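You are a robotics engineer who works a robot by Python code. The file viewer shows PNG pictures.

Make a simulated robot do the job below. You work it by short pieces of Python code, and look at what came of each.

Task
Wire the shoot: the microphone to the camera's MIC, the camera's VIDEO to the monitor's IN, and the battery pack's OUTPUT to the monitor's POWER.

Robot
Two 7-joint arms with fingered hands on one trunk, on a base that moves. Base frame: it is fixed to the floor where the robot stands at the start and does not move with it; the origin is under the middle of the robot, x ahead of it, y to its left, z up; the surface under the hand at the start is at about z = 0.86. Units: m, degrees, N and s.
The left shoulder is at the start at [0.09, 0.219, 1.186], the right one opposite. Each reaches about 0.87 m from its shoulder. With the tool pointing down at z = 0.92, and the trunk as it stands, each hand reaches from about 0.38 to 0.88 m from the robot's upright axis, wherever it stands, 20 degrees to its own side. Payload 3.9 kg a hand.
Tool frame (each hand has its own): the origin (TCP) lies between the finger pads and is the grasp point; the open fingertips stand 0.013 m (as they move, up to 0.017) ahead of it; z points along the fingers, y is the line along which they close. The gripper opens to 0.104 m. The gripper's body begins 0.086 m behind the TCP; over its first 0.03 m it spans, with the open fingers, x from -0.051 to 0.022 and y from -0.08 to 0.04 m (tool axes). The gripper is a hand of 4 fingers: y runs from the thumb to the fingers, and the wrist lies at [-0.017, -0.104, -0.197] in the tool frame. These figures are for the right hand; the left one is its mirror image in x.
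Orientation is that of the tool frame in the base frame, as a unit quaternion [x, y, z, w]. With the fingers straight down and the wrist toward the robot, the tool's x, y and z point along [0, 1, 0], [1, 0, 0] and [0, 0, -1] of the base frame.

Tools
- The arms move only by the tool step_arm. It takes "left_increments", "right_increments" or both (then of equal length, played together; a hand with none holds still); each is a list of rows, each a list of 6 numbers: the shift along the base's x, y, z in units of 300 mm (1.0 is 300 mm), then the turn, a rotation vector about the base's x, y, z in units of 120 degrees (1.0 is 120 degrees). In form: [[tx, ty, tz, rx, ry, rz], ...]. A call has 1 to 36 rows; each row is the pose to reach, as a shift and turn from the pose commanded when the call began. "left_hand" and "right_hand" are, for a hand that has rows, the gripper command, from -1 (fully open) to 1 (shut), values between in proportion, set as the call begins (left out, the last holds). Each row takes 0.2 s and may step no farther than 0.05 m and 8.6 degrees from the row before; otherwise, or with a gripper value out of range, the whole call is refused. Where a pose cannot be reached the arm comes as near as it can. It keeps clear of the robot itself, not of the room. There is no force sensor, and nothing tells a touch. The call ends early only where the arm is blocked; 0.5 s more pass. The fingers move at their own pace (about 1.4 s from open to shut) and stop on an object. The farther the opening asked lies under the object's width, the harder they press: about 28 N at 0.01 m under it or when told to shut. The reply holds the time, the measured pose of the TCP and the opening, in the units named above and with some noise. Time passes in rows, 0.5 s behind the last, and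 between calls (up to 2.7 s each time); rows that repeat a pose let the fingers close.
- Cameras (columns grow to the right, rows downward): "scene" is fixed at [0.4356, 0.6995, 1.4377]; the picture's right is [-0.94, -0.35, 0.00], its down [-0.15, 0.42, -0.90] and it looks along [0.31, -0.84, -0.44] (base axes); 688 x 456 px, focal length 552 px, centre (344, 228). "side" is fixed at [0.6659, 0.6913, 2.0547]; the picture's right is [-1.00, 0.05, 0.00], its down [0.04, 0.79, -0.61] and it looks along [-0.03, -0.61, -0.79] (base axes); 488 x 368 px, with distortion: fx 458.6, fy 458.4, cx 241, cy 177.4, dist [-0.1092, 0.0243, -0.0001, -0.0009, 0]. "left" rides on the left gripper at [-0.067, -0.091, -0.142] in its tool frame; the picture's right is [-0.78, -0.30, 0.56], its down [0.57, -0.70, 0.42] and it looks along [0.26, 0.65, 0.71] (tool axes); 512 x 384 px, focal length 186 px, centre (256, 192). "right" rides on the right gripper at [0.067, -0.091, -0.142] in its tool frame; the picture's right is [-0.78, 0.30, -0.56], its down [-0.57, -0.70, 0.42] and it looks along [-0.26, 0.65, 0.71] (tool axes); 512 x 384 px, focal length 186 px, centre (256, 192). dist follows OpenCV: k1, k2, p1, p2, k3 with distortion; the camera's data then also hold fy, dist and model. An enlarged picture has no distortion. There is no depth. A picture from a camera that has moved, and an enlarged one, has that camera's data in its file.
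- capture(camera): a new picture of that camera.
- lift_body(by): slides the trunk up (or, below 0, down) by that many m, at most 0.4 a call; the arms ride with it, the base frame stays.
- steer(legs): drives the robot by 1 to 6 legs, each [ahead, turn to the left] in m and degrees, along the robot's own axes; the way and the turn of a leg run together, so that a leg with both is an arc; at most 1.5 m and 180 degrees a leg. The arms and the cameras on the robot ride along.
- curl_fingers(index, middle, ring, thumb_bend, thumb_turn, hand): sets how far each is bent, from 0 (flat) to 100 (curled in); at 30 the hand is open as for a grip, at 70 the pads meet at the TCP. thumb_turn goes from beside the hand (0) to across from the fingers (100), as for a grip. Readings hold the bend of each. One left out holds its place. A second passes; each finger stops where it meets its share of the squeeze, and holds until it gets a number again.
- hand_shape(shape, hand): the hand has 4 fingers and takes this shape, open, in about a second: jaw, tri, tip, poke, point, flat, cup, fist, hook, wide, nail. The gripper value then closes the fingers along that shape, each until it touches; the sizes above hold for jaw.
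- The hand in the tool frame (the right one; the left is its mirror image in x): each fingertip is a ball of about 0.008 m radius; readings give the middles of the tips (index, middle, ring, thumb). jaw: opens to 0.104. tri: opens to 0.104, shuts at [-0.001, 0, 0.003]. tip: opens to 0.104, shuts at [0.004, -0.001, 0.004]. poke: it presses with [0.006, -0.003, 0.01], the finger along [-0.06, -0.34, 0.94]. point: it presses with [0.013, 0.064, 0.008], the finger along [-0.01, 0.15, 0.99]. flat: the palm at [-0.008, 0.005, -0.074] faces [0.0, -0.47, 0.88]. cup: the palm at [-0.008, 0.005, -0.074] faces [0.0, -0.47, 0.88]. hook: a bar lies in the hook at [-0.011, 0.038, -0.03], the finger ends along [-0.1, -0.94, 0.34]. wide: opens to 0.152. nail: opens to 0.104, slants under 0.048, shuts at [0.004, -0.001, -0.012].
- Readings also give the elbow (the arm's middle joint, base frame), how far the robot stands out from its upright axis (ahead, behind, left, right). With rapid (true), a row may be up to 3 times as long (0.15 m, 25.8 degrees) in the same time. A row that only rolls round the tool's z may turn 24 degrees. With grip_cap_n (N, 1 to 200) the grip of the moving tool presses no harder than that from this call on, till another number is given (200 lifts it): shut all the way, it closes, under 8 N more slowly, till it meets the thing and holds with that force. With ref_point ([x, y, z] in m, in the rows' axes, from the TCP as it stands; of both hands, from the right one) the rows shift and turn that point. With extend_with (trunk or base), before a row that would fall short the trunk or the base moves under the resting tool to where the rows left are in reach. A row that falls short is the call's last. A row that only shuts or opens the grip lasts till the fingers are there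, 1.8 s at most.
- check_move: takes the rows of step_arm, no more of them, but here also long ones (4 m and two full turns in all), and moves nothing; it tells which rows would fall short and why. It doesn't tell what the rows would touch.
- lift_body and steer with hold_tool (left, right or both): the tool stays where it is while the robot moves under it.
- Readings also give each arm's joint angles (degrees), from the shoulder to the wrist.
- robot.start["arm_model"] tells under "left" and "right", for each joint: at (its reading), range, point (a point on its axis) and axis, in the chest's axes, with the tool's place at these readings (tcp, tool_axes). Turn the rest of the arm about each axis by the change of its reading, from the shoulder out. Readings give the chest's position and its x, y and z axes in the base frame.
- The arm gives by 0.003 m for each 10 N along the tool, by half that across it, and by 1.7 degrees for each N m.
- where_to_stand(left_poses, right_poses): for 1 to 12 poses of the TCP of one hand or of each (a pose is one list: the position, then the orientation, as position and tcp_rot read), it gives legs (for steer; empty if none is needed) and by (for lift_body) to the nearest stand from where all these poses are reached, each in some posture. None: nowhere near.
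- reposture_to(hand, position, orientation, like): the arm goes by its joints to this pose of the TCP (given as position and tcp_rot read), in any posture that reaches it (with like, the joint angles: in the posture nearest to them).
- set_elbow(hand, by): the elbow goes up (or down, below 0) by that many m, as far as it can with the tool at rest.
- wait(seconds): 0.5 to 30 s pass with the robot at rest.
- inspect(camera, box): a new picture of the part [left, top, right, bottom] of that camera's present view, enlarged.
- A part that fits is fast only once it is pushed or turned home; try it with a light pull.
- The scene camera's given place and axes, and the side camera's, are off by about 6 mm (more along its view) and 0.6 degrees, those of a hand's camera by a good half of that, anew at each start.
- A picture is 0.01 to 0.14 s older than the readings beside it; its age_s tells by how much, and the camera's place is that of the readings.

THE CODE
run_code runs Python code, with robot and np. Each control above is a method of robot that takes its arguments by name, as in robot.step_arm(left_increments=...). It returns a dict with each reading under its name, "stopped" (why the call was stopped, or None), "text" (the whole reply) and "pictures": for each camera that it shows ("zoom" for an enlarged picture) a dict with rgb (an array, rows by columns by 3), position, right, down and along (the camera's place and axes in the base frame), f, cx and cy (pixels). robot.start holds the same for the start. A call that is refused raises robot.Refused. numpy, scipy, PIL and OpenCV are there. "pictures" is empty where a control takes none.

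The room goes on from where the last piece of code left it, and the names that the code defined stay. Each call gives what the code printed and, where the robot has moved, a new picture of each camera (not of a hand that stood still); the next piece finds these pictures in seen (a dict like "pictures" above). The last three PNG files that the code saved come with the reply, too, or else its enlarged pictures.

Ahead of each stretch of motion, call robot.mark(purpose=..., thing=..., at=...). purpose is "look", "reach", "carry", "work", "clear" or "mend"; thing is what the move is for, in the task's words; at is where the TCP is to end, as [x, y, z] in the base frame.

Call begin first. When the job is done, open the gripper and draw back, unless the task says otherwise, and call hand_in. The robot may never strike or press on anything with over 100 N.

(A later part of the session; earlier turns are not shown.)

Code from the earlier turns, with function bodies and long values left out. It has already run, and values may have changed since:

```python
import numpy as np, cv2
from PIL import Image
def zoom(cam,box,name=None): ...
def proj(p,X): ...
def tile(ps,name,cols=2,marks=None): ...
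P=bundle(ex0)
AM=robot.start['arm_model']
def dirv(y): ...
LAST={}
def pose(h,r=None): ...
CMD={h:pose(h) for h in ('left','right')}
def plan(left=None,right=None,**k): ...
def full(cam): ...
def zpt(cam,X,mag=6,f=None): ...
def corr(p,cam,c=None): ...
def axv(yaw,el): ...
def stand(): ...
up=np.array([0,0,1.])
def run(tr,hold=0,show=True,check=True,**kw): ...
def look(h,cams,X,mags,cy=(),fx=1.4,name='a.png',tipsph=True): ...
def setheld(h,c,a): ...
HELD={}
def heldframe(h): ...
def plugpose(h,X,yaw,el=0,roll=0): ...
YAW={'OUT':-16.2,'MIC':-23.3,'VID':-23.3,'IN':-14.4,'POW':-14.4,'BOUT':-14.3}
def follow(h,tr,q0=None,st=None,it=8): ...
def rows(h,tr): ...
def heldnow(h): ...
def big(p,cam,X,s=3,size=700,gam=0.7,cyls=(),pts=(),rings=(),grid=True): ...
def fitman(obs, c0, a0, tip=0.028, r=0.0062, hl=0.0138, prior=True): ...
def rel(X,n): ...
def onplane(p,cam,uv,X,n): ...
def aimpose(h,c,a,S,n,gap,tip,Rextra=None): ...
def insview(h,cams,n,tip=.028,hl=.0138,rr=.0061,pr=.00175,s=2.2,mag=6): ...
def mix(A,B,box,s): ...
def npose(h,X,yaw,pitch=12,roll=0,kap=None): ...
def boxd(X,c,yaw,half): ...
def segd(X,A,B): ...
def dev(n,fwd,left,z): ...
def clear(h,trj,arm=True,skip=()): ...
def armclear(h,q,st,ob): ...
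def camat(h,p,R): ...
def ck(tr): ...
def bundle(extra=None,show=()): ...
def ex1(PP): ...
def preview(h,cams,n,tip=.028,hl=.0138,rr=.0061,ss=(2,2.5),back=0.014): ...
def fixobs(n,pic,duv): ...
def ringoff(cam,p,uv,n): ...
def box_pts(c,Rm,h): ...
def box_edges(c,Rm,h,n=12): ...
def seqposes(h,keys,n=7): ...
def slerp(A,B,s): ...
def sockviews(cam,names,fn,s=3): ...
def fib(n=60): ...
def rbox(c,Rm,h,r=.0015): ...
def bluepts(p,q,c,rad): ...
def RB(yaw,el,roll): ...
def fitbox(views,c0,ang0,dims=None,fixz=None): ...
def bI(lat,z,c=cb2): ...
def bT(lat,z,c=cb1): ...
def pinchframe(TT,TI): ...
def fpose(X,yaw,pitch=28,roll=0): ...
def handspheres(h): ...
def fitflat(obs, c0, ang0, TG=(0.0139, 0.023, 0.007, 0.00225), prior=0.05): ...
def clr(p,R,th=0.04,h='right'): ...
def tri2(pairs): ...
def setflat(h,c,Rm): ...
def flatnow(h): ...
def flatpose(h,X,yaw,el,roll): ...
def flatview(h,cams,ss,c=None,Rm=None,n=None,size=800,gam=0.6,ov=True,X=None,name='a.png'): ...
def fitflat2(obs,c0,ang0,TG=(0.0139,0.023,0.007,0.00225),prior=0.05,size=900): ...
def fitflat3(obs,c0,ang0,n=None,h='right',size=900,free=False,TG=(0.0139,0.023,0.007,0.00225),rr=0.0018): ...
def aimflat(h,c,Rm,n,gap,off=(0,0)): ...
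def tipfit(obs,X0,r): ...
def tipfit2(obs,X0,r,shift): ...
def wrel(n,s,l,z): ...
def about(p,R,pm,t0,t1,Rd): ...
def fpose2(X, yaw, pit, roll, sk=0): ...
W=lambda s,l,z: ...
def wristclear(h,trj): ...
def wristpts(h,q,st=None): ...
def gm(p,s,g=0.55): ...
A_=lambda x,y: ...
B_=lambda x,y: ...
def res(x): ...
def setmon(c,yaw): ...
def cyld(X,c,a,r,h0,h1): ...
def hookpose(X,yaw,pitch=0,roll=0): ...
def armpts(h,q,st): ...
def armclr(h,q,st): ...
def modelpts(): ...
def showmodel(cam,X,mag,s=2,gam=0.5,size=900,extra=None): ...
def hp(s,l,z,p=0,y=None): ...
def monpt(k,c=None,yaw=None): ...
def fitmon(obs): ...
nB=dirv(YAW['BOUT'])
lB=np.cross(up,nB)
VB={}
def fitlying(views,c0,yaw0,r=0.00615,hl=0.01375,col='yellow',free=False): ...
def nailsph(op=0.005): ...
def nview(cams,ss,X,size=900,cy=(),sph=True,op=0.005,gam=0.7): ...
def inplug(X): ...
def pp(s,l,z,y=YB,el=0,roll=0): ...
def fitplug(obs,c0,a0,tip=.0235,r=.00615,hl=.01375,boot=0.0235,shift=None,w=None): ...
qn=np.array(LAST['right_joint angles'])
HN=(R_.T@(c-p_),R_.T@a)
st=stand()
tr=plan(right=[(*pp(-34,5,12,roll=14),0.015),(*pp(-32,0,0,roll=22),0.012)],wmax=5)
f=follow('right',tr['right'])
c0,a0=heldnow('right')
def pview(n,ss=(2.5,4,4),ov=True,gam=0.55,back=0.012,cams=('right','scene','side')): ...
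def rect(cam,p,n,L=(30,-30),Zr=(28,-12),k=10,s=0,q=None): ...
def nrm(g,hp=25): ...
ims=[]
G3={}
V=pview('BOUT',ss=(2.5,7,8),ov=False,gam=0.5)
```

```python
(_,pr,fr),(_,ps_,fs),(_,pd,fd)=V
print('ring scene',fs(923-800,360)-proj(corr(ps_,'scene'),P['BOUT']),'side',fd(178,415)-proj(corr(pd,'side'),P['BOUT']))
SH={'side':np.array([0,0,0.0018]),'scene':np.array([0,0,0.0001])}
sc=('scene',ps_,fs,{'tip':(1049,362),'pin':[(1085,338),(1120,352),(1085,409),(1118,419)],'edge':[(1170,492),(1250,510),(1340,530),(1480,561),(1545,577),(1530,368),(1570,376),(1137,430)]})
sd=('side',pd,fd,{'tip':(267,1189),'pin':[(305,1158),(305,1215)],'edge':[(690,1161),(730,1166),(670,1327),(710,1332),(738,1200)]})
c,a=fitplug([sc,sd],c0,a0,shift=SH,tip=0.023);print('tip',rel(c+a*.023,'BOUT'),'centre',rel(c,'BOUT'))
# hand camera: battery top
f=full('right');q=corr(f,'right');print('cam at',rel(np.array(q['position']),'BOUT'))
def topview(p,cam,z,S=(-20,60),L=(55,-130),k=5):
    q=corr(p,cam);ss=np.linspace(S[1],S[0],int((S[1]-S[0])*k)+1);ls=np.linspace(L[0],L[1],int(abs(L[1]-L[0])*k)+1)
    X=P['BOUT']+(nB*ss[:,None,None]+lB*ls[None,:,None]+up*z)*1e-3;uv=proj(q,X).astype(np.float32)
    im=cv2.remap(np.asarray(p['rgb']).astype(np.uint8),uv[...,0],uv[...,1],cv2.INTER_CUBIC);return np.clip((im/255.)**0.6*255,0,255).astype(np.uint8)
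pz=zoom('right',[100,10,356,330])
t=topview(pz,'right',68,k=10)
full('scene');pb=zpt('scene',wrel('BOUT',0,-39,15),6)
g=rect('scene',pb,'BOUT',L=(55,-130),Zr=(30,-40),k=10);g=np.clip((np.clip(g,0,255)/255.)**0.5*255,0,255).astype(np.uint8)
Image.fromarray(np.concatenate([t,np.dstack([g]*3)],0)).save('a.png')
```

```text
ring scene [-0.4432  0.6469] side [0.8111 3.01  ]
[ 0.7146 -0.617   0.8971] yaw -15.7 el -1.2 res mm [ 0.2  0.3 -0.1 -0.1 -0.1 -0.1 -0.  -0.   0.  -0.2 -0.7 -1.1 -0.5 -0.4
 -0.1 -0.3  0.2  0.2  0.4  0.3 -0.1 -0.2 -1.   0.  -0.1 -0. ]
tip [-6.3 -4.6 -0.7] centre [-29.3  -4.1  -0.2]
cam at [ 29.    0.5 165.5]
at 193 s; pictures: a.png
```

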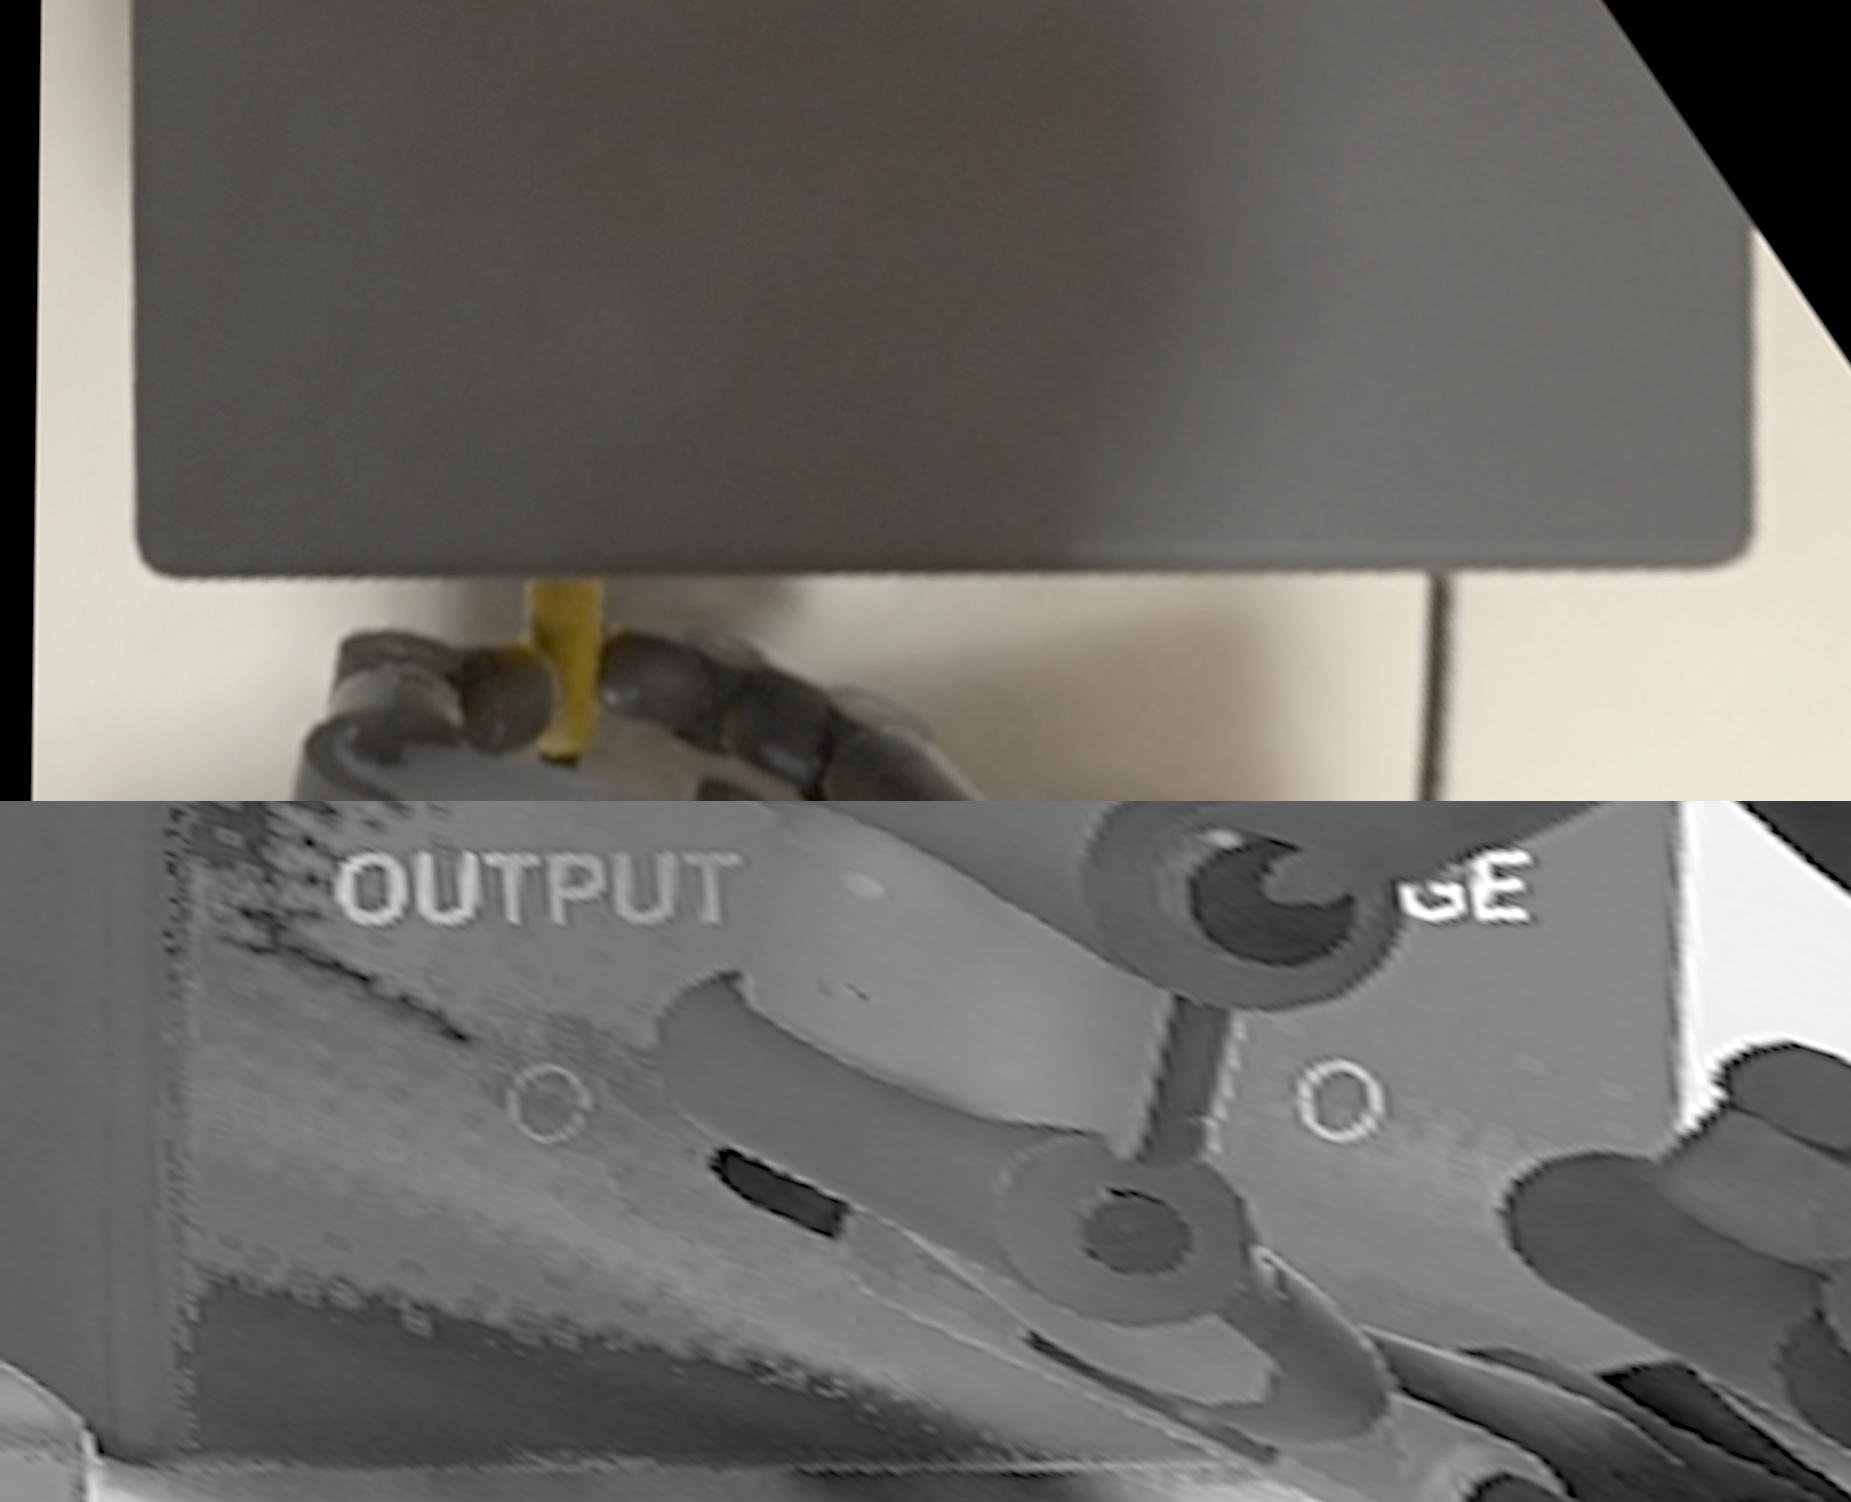

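```python
tipX=wrel('BOUT',-6.3,-4.55,-0.7);a=axv(-16.2,-1.0);c=tipX-a*0.023
setheld('right',c,a)
tgt=aimpose('right',c,a,P['BOUT'],nB,0.0028,0.023)
robot.mark(purpose='work',thing="yellow plug into the battery pack's OUTPUT",at=list(map(float,tgt[0]+nB*0.012)))
run(plan(right=[(*tgt,0.004)]))
c0,a0=heldnow('right');print(rel(c0+a0*.023,'BOUT'))
V=pview('BOUT',ss=(2.5,7,8),ov=False,gam=0.5)
```

```text
NOTE ["right joints allow a turn about the tool's z of: [20.0, -80.0]"]
t 193.8 right [ 0.7131 -0.6088  0.892 ] err mm [ 1.4 -1.2  0. ] deg [-0.1  0.  -0.2] open 0.0055 q [73.3, 55.0, -81.1, 47.9, -94.4, 78.8, -69.5] chest z 1.199
[-3.5  1.4  0.5]
at 194 s; pictures: scene, right, side, a.png
```

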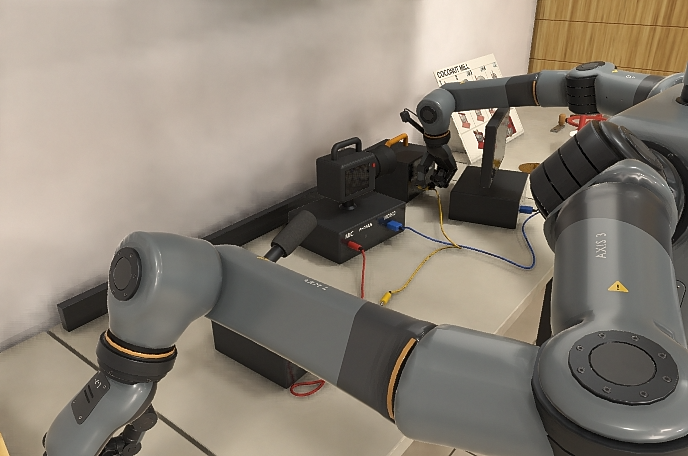

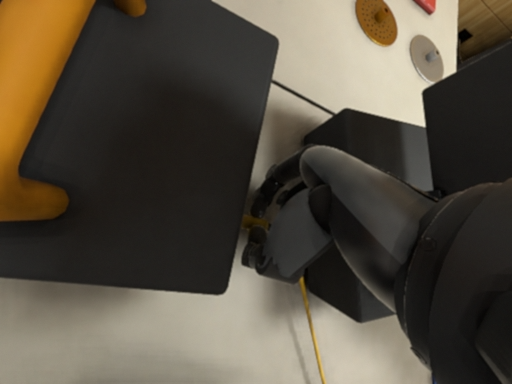

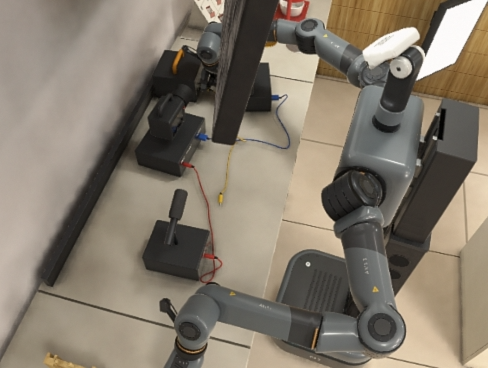

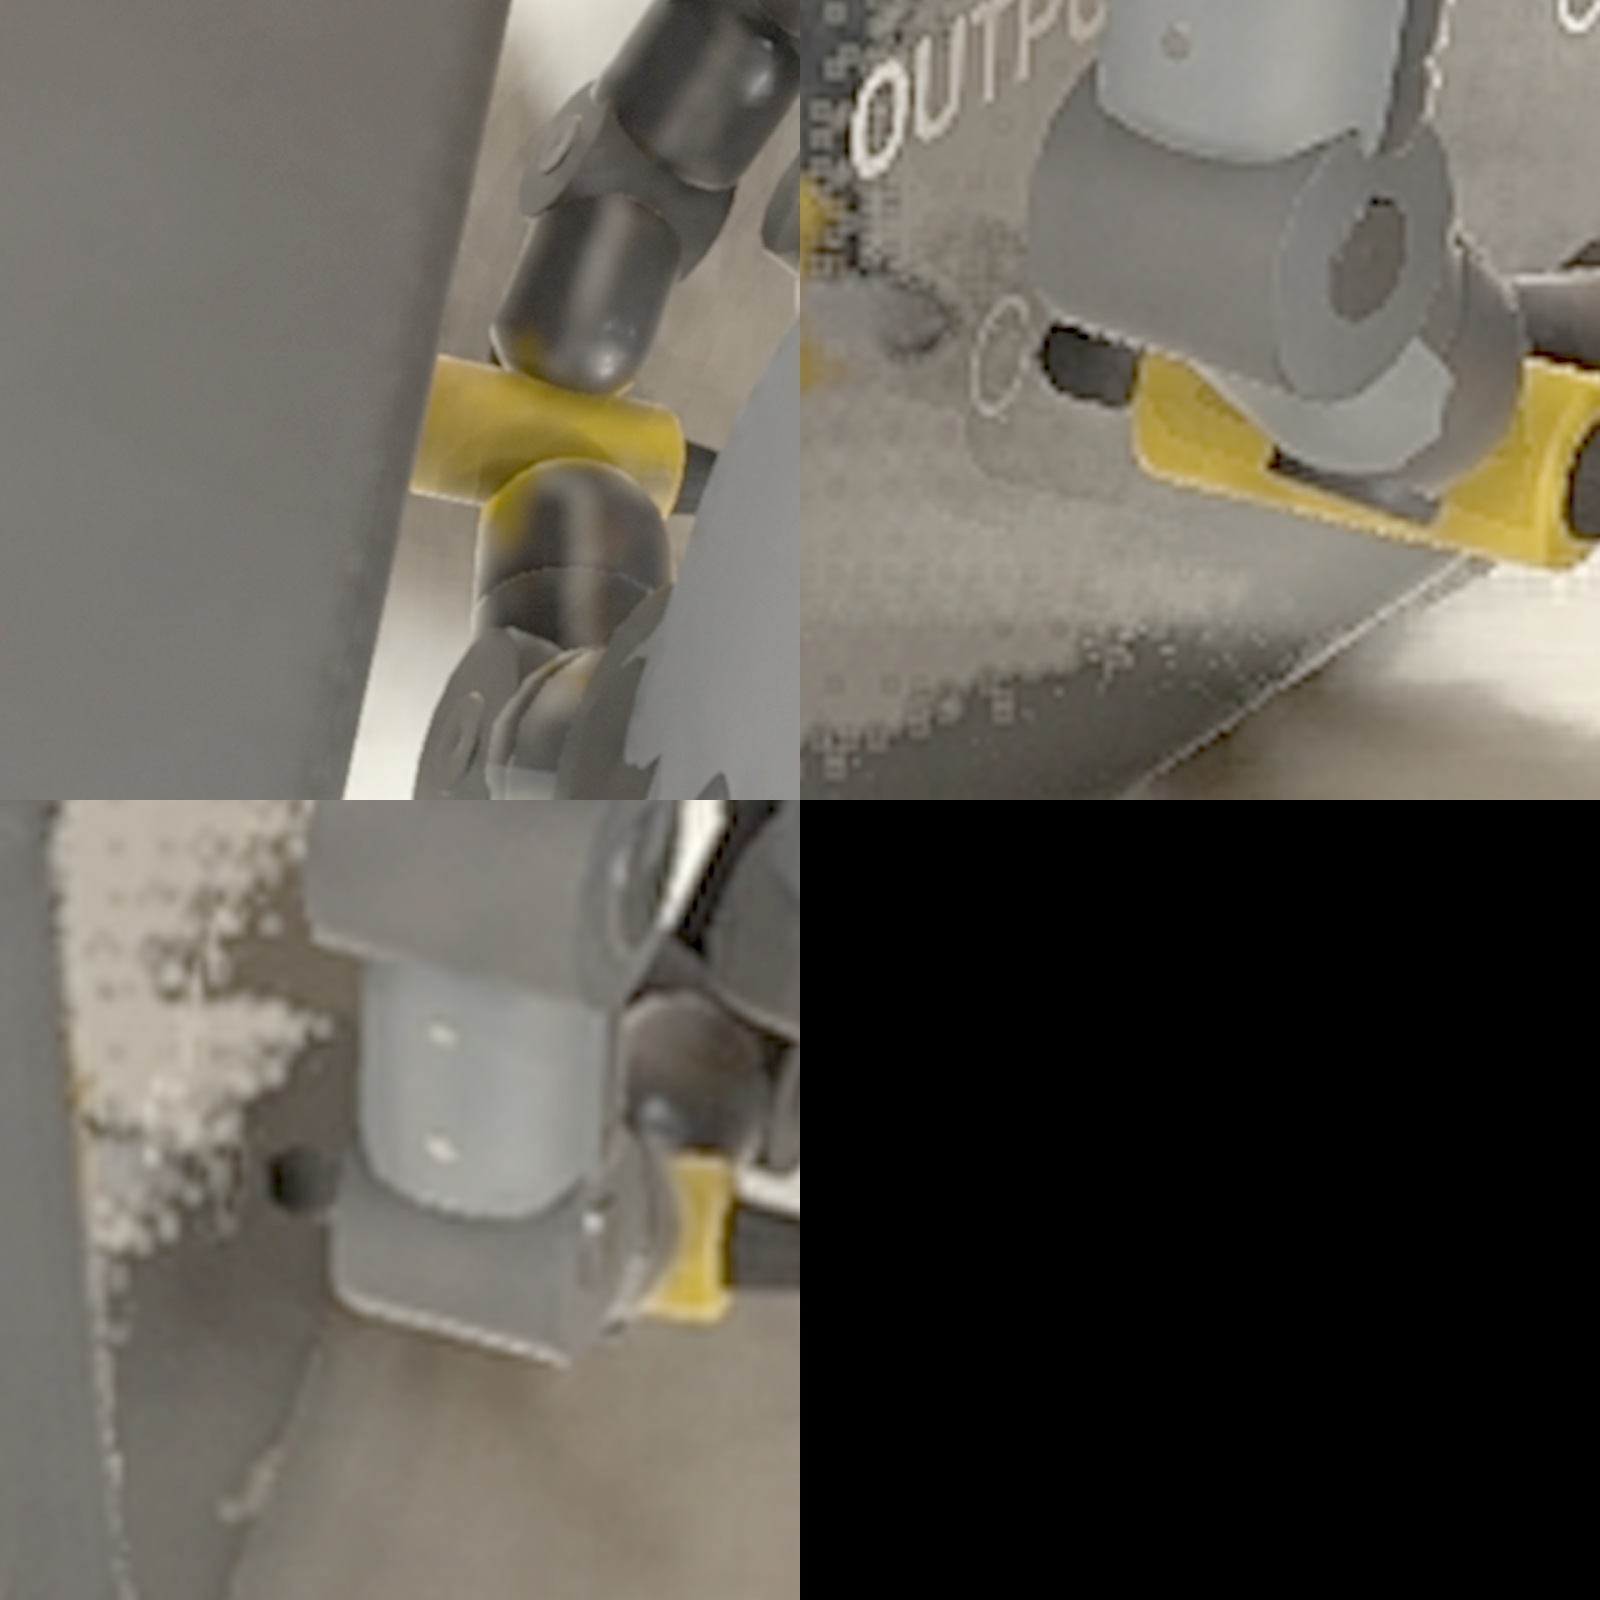

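```python
(_,pr,fr),(_,ps_,fs),(_,pd,fd)=V
print('ring scene',fs(200,356)-proj(corr(ps_,'scene'),P['BOUT']))
sc=('scene',ps_,fs,{'tip':(1047,353),'pin':[(1080,326),(1120,340),(1080,398),(1118,407)],'edge':[(1170,478),(1250,497),(1340,517),(1480,553),(1545,569),(1535,362),(1575,369),(1136,420)]})
sd=('side',pd,fd,{'tip':(270,1178),'pin':[(305,1149),(305,1208)],'edge':[(690,1156),(725,1160),(670,1315),(710,1321),(735,1200)]})
c,a=fitplug([sc,sd],c0,a0,shift=SH,tip=0.023);print('tip',rel(c+a*.023,'BOUT'),'centre',rel(c,'BOUT'))
full('right');pz=zoom('right',[100,10,356,330]);t=topview(pz,'right',68,k=10,S=(-25,25))
print('cam at',rel(np.array(corr(pz,'right')['position']),'BOUT'))
g=t.astype(float).mean(2)
def edge(row,x0,x1):
    d=np.abs(np.gradient(cv2.GaussianBlur(g,(0,0),1.5)[row,x0:x1]));i=np.argmax(d);w=d[max(0,i-4):i+5];return x0+max(0,i-4)+(w*np.arange(len(w))).sum()/w.sum()
xl=np.mean([edge(r,80,200) for r in range(60,160,10)]);xr=np.mean([edge(r,1680,1820) for r in range(60,160,10)]);print(xl,xr,xl+(xr-xl)/4)
Image.fromarray(t).save('a.png')
```

```text
ring scene [-0.4298  0.5367]
[ 0.7189 -0.6148  0.8978] yaw -15.4 el -0.8 res mm [ 0.5  0.  -0.3 -0.2 -0.3 -0.   0.  -0.2 -0.  -0.  -0.7 -1.  -0.4 -0.4
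 -0.4 -0.   0.1  0.1  0.1  0.3 -0.1 -0.1 -0.8  0.  -0.1 -0. ]
tip [-2.7 -1.3  0.2] centre [-25.7  -0.9   0.5]
cam at [ 28.9   7.6 167.3]
121.40099593442417 1736.4992095182056 525.1755493303696
at 194 s; pictures: a.png
```

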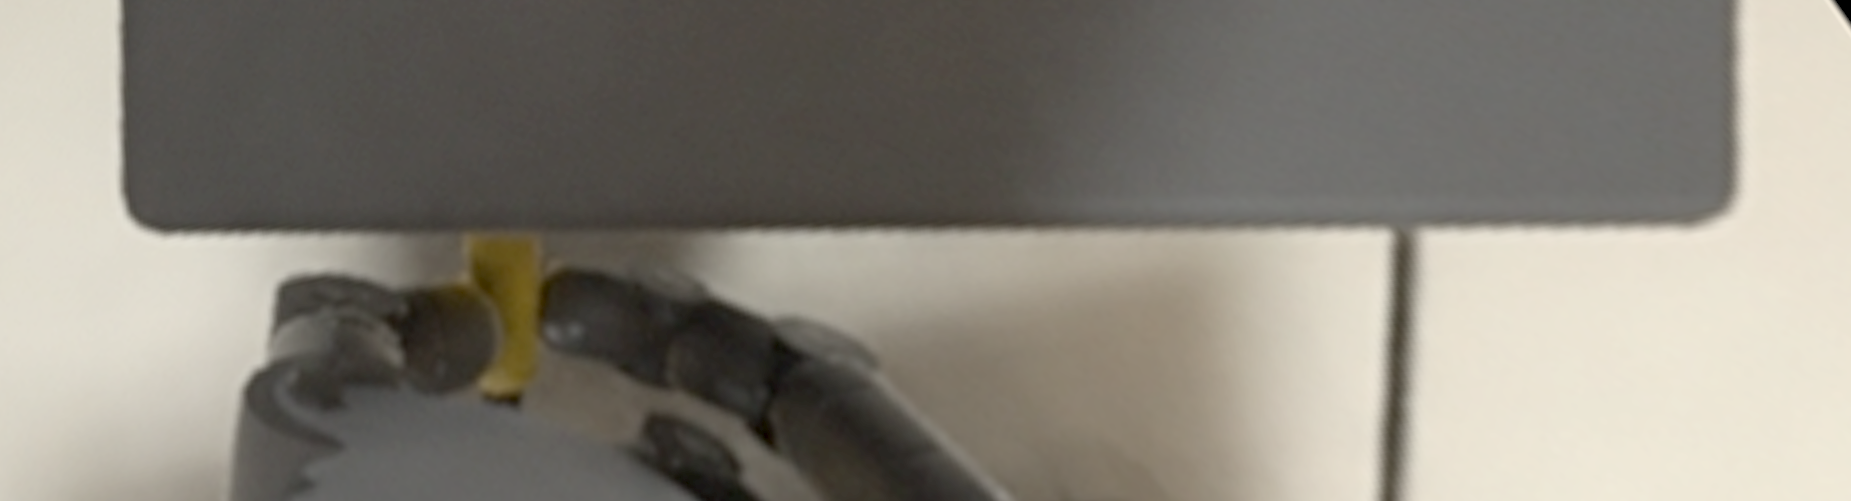

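```python
tipX=wrel('BOUT',-3.2,-0.25,0.7);a=axv(-15.0,-0.5);c=tipX-a*0.023;setheld('right',c,a)
p,R=CMD['right'];p1=p+lB*0.00025-up*0.0007
run({'right':[(p1+nB*0.0008,R),(p1+nB*0.002,R),(p1+nB*0.004,R),(p1+nB*0.006,R),(p1+nB*0.008,R),(p1+nB*0.009,R)]})
c0,a0=heldnow('right');print(rel(c0+a0*.023,'BOUT'),LAST['right_fingertips'])
V=pview('BOUT',ss=(2.5,7,8),ov=False,gam=0.5)
```

```text
NOTE ["right joints allow a turn about the tool's z of: [20.0, -80.0]"]
t 195.5 right [ 0.7203 -0.6101  0.8911] err mm [-0.1 -0.5 -0.2] deg [-0.1  0.  -0.2] open 0.0055 q [73.6, 52.7, -81.0, 44.1, -94.4, 78.9, -71.0] chest z 1.1982
[ 4.2  0.3 -1.3] [[0.0082, 0.0074, -0.0123], [-0.0105, -0.0029, -0.0564], [-0.0302, -0.0048, -0.0636], [0.0004, -0.014, -0.0131]]
at 196 s; pictures: scene, right, side, a.png
```

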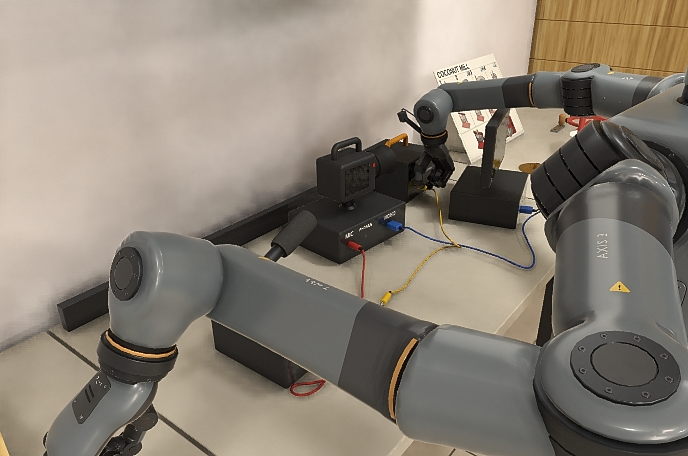

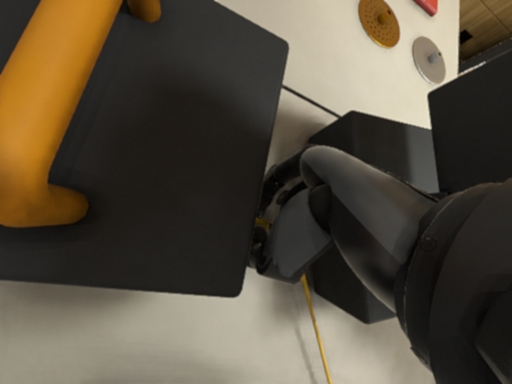

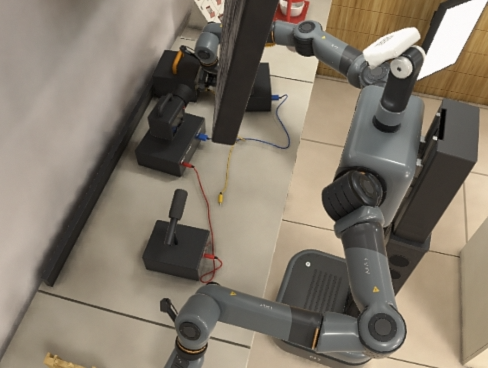

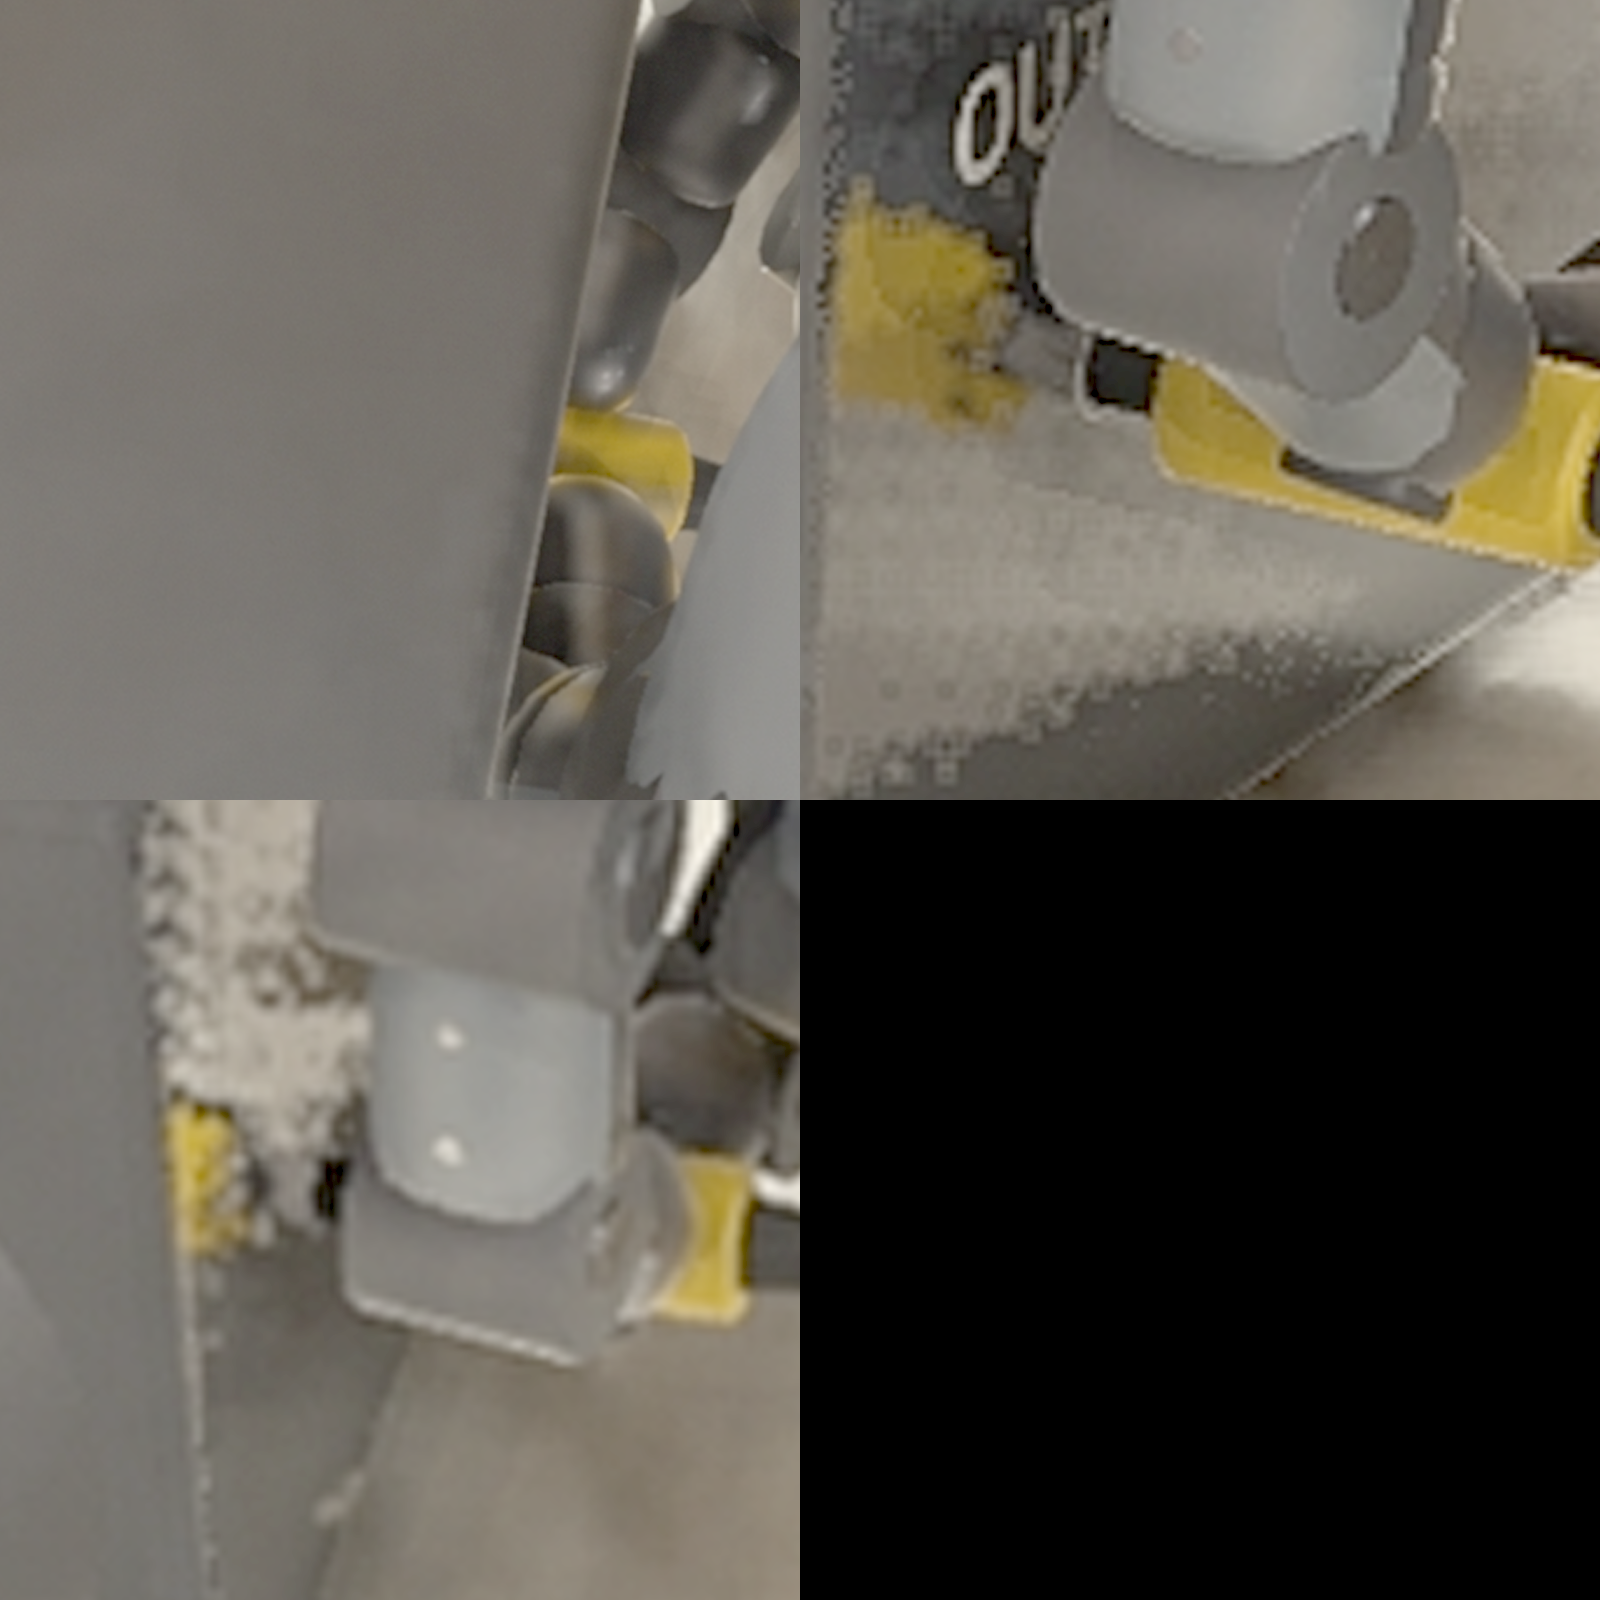

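```python
p,R=CMD['right']
run({'right':[(p-nB*0.0008,R)]*2},right_hand=1,grip_cap_n=16)
print(LAST['right_fingertips'])
c0,a0=heldnow('right')
V=pview('BOUT',ss=(2.5,7,8),ov=False,gam=0.5)
```

```text
NOTE ["right joints allow a turn about the tool's z of: [20.0, -80.0]"]
t 196.4 right [ 0.7206 -0.6097  0.891 ] err mm [ 0.9 -0.3 -0.3] deg [-0.1  0.  -0.2] open 0.0041 q [73.6, 53.0, -81.0, 44.5, -94.4, 78.8, -70.8] chest z 1.1987
[[0.0079, 0.0078, -0.0114], [-0.0113, -0.0033, -0.0572], [-0.0305, -0.0043, -0.0639], [0.0006, -0.0129, -0.0128]]
at 197 s; pictures: scene, side, a.png
```

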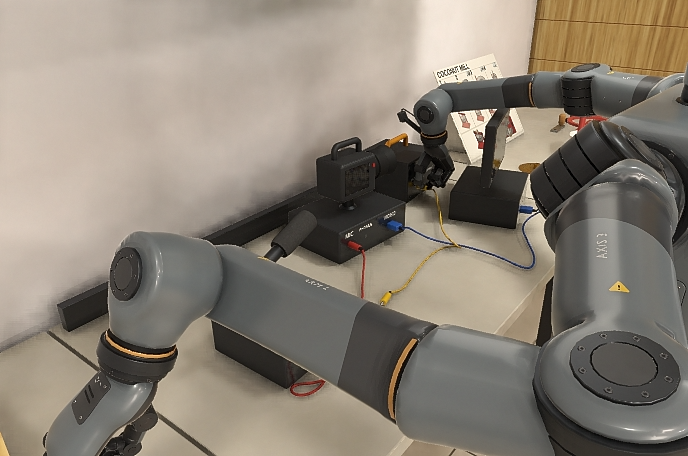

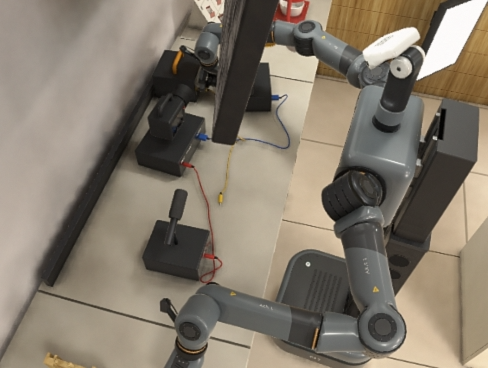

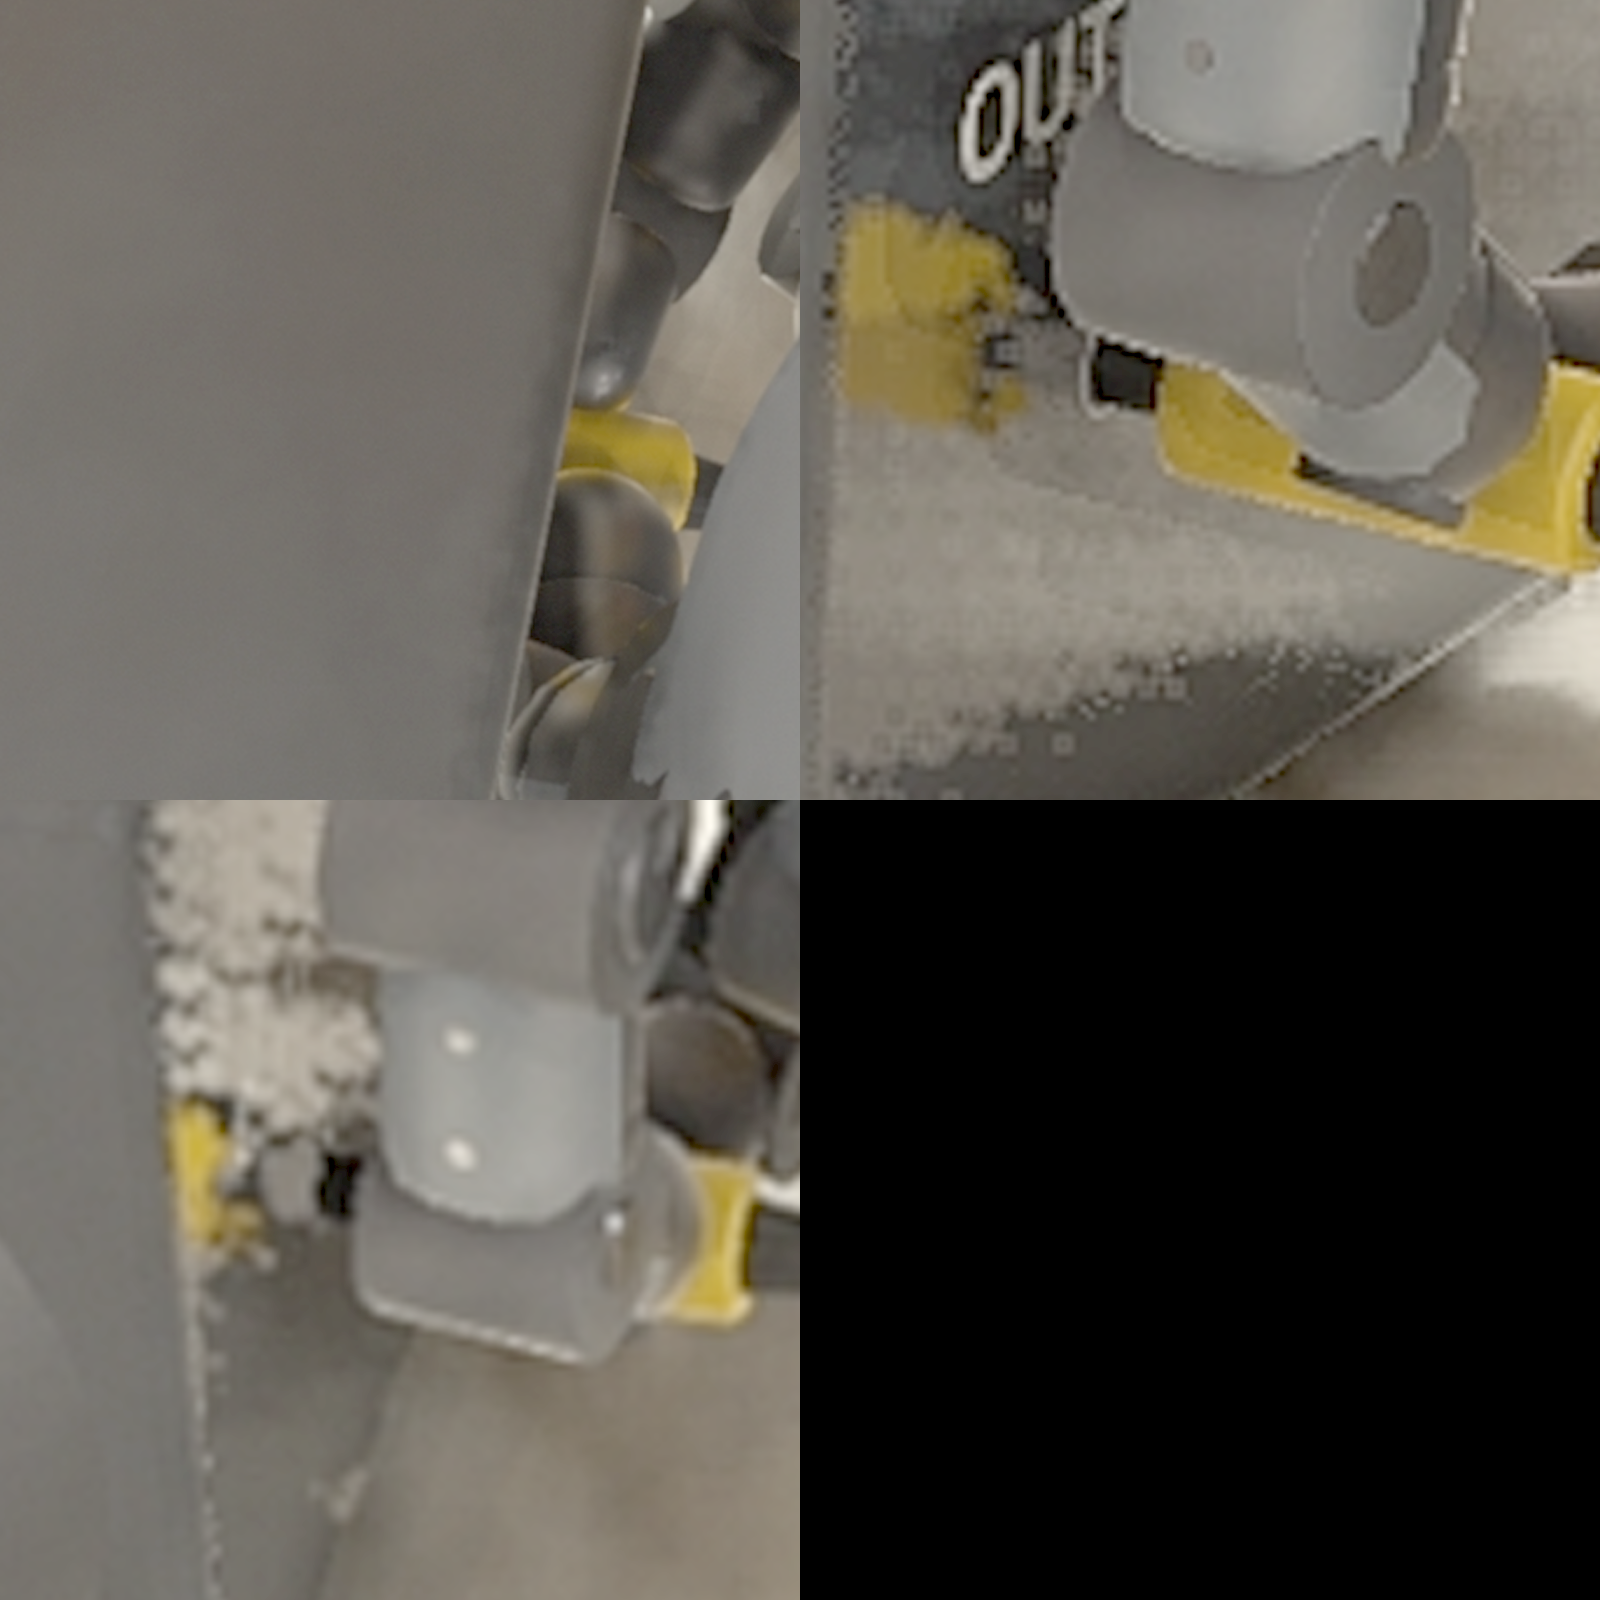

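```python
p,R=CMD['right'];PB0=(p.copy(),R.copy())
run({'right':[(p+nB*d*1e-3+up*0.0003*min(1,d/5),R) for d in (2,4,6,8,9.5,10.5)]})
print(LAST['right_fingertips'],armclr('right',np.array(LAST['right_joint angles']),stand()))
def sview(n,ss=(7,8),off=-0.010,gam=0.5,cams=('scene','side'),name='a.png',size=900):
    ims=[];out=[];X=P[n]+dirv(YAW[n])*off
    for cam,s in zip(cams,ss):
        full(cam);p=zpt(cam,X,6);im,f=big(p,cam,X,s,size,gam=gam,rings=[(P[n],dirv(YAW[n]),.00615)]);ims.append(im);out.append((cam,p,f))
    tile(ims,name,2);return out
V=sview('BOUT')
```

```text
NOTE ["right joints allow a turn about the tool's z of: [10.0, -80.0]"]
t 198.2 right [ 0.7254 -0.6124  0.892 ] err mm [-4.4 -0.4  0.4] deg [-0.   0.2 -0.3] open 0.0032 q [74.0, 50.3, -81.0, 39.9, -94.4, 79.1, -72.7] chest z 1.1989
[[0.0079, 0.0078, -0.0114], [-0.0113, -0.0033, -0.0572], [-0.0305, -0.0043, -0.0639], [-0.0028, -0.0105, -0.0133]] ('screen', 0.016, array([ 0.39, -0.5 ,  1.19]))
at 198 s; pictures: scene, right, side, a.png
```

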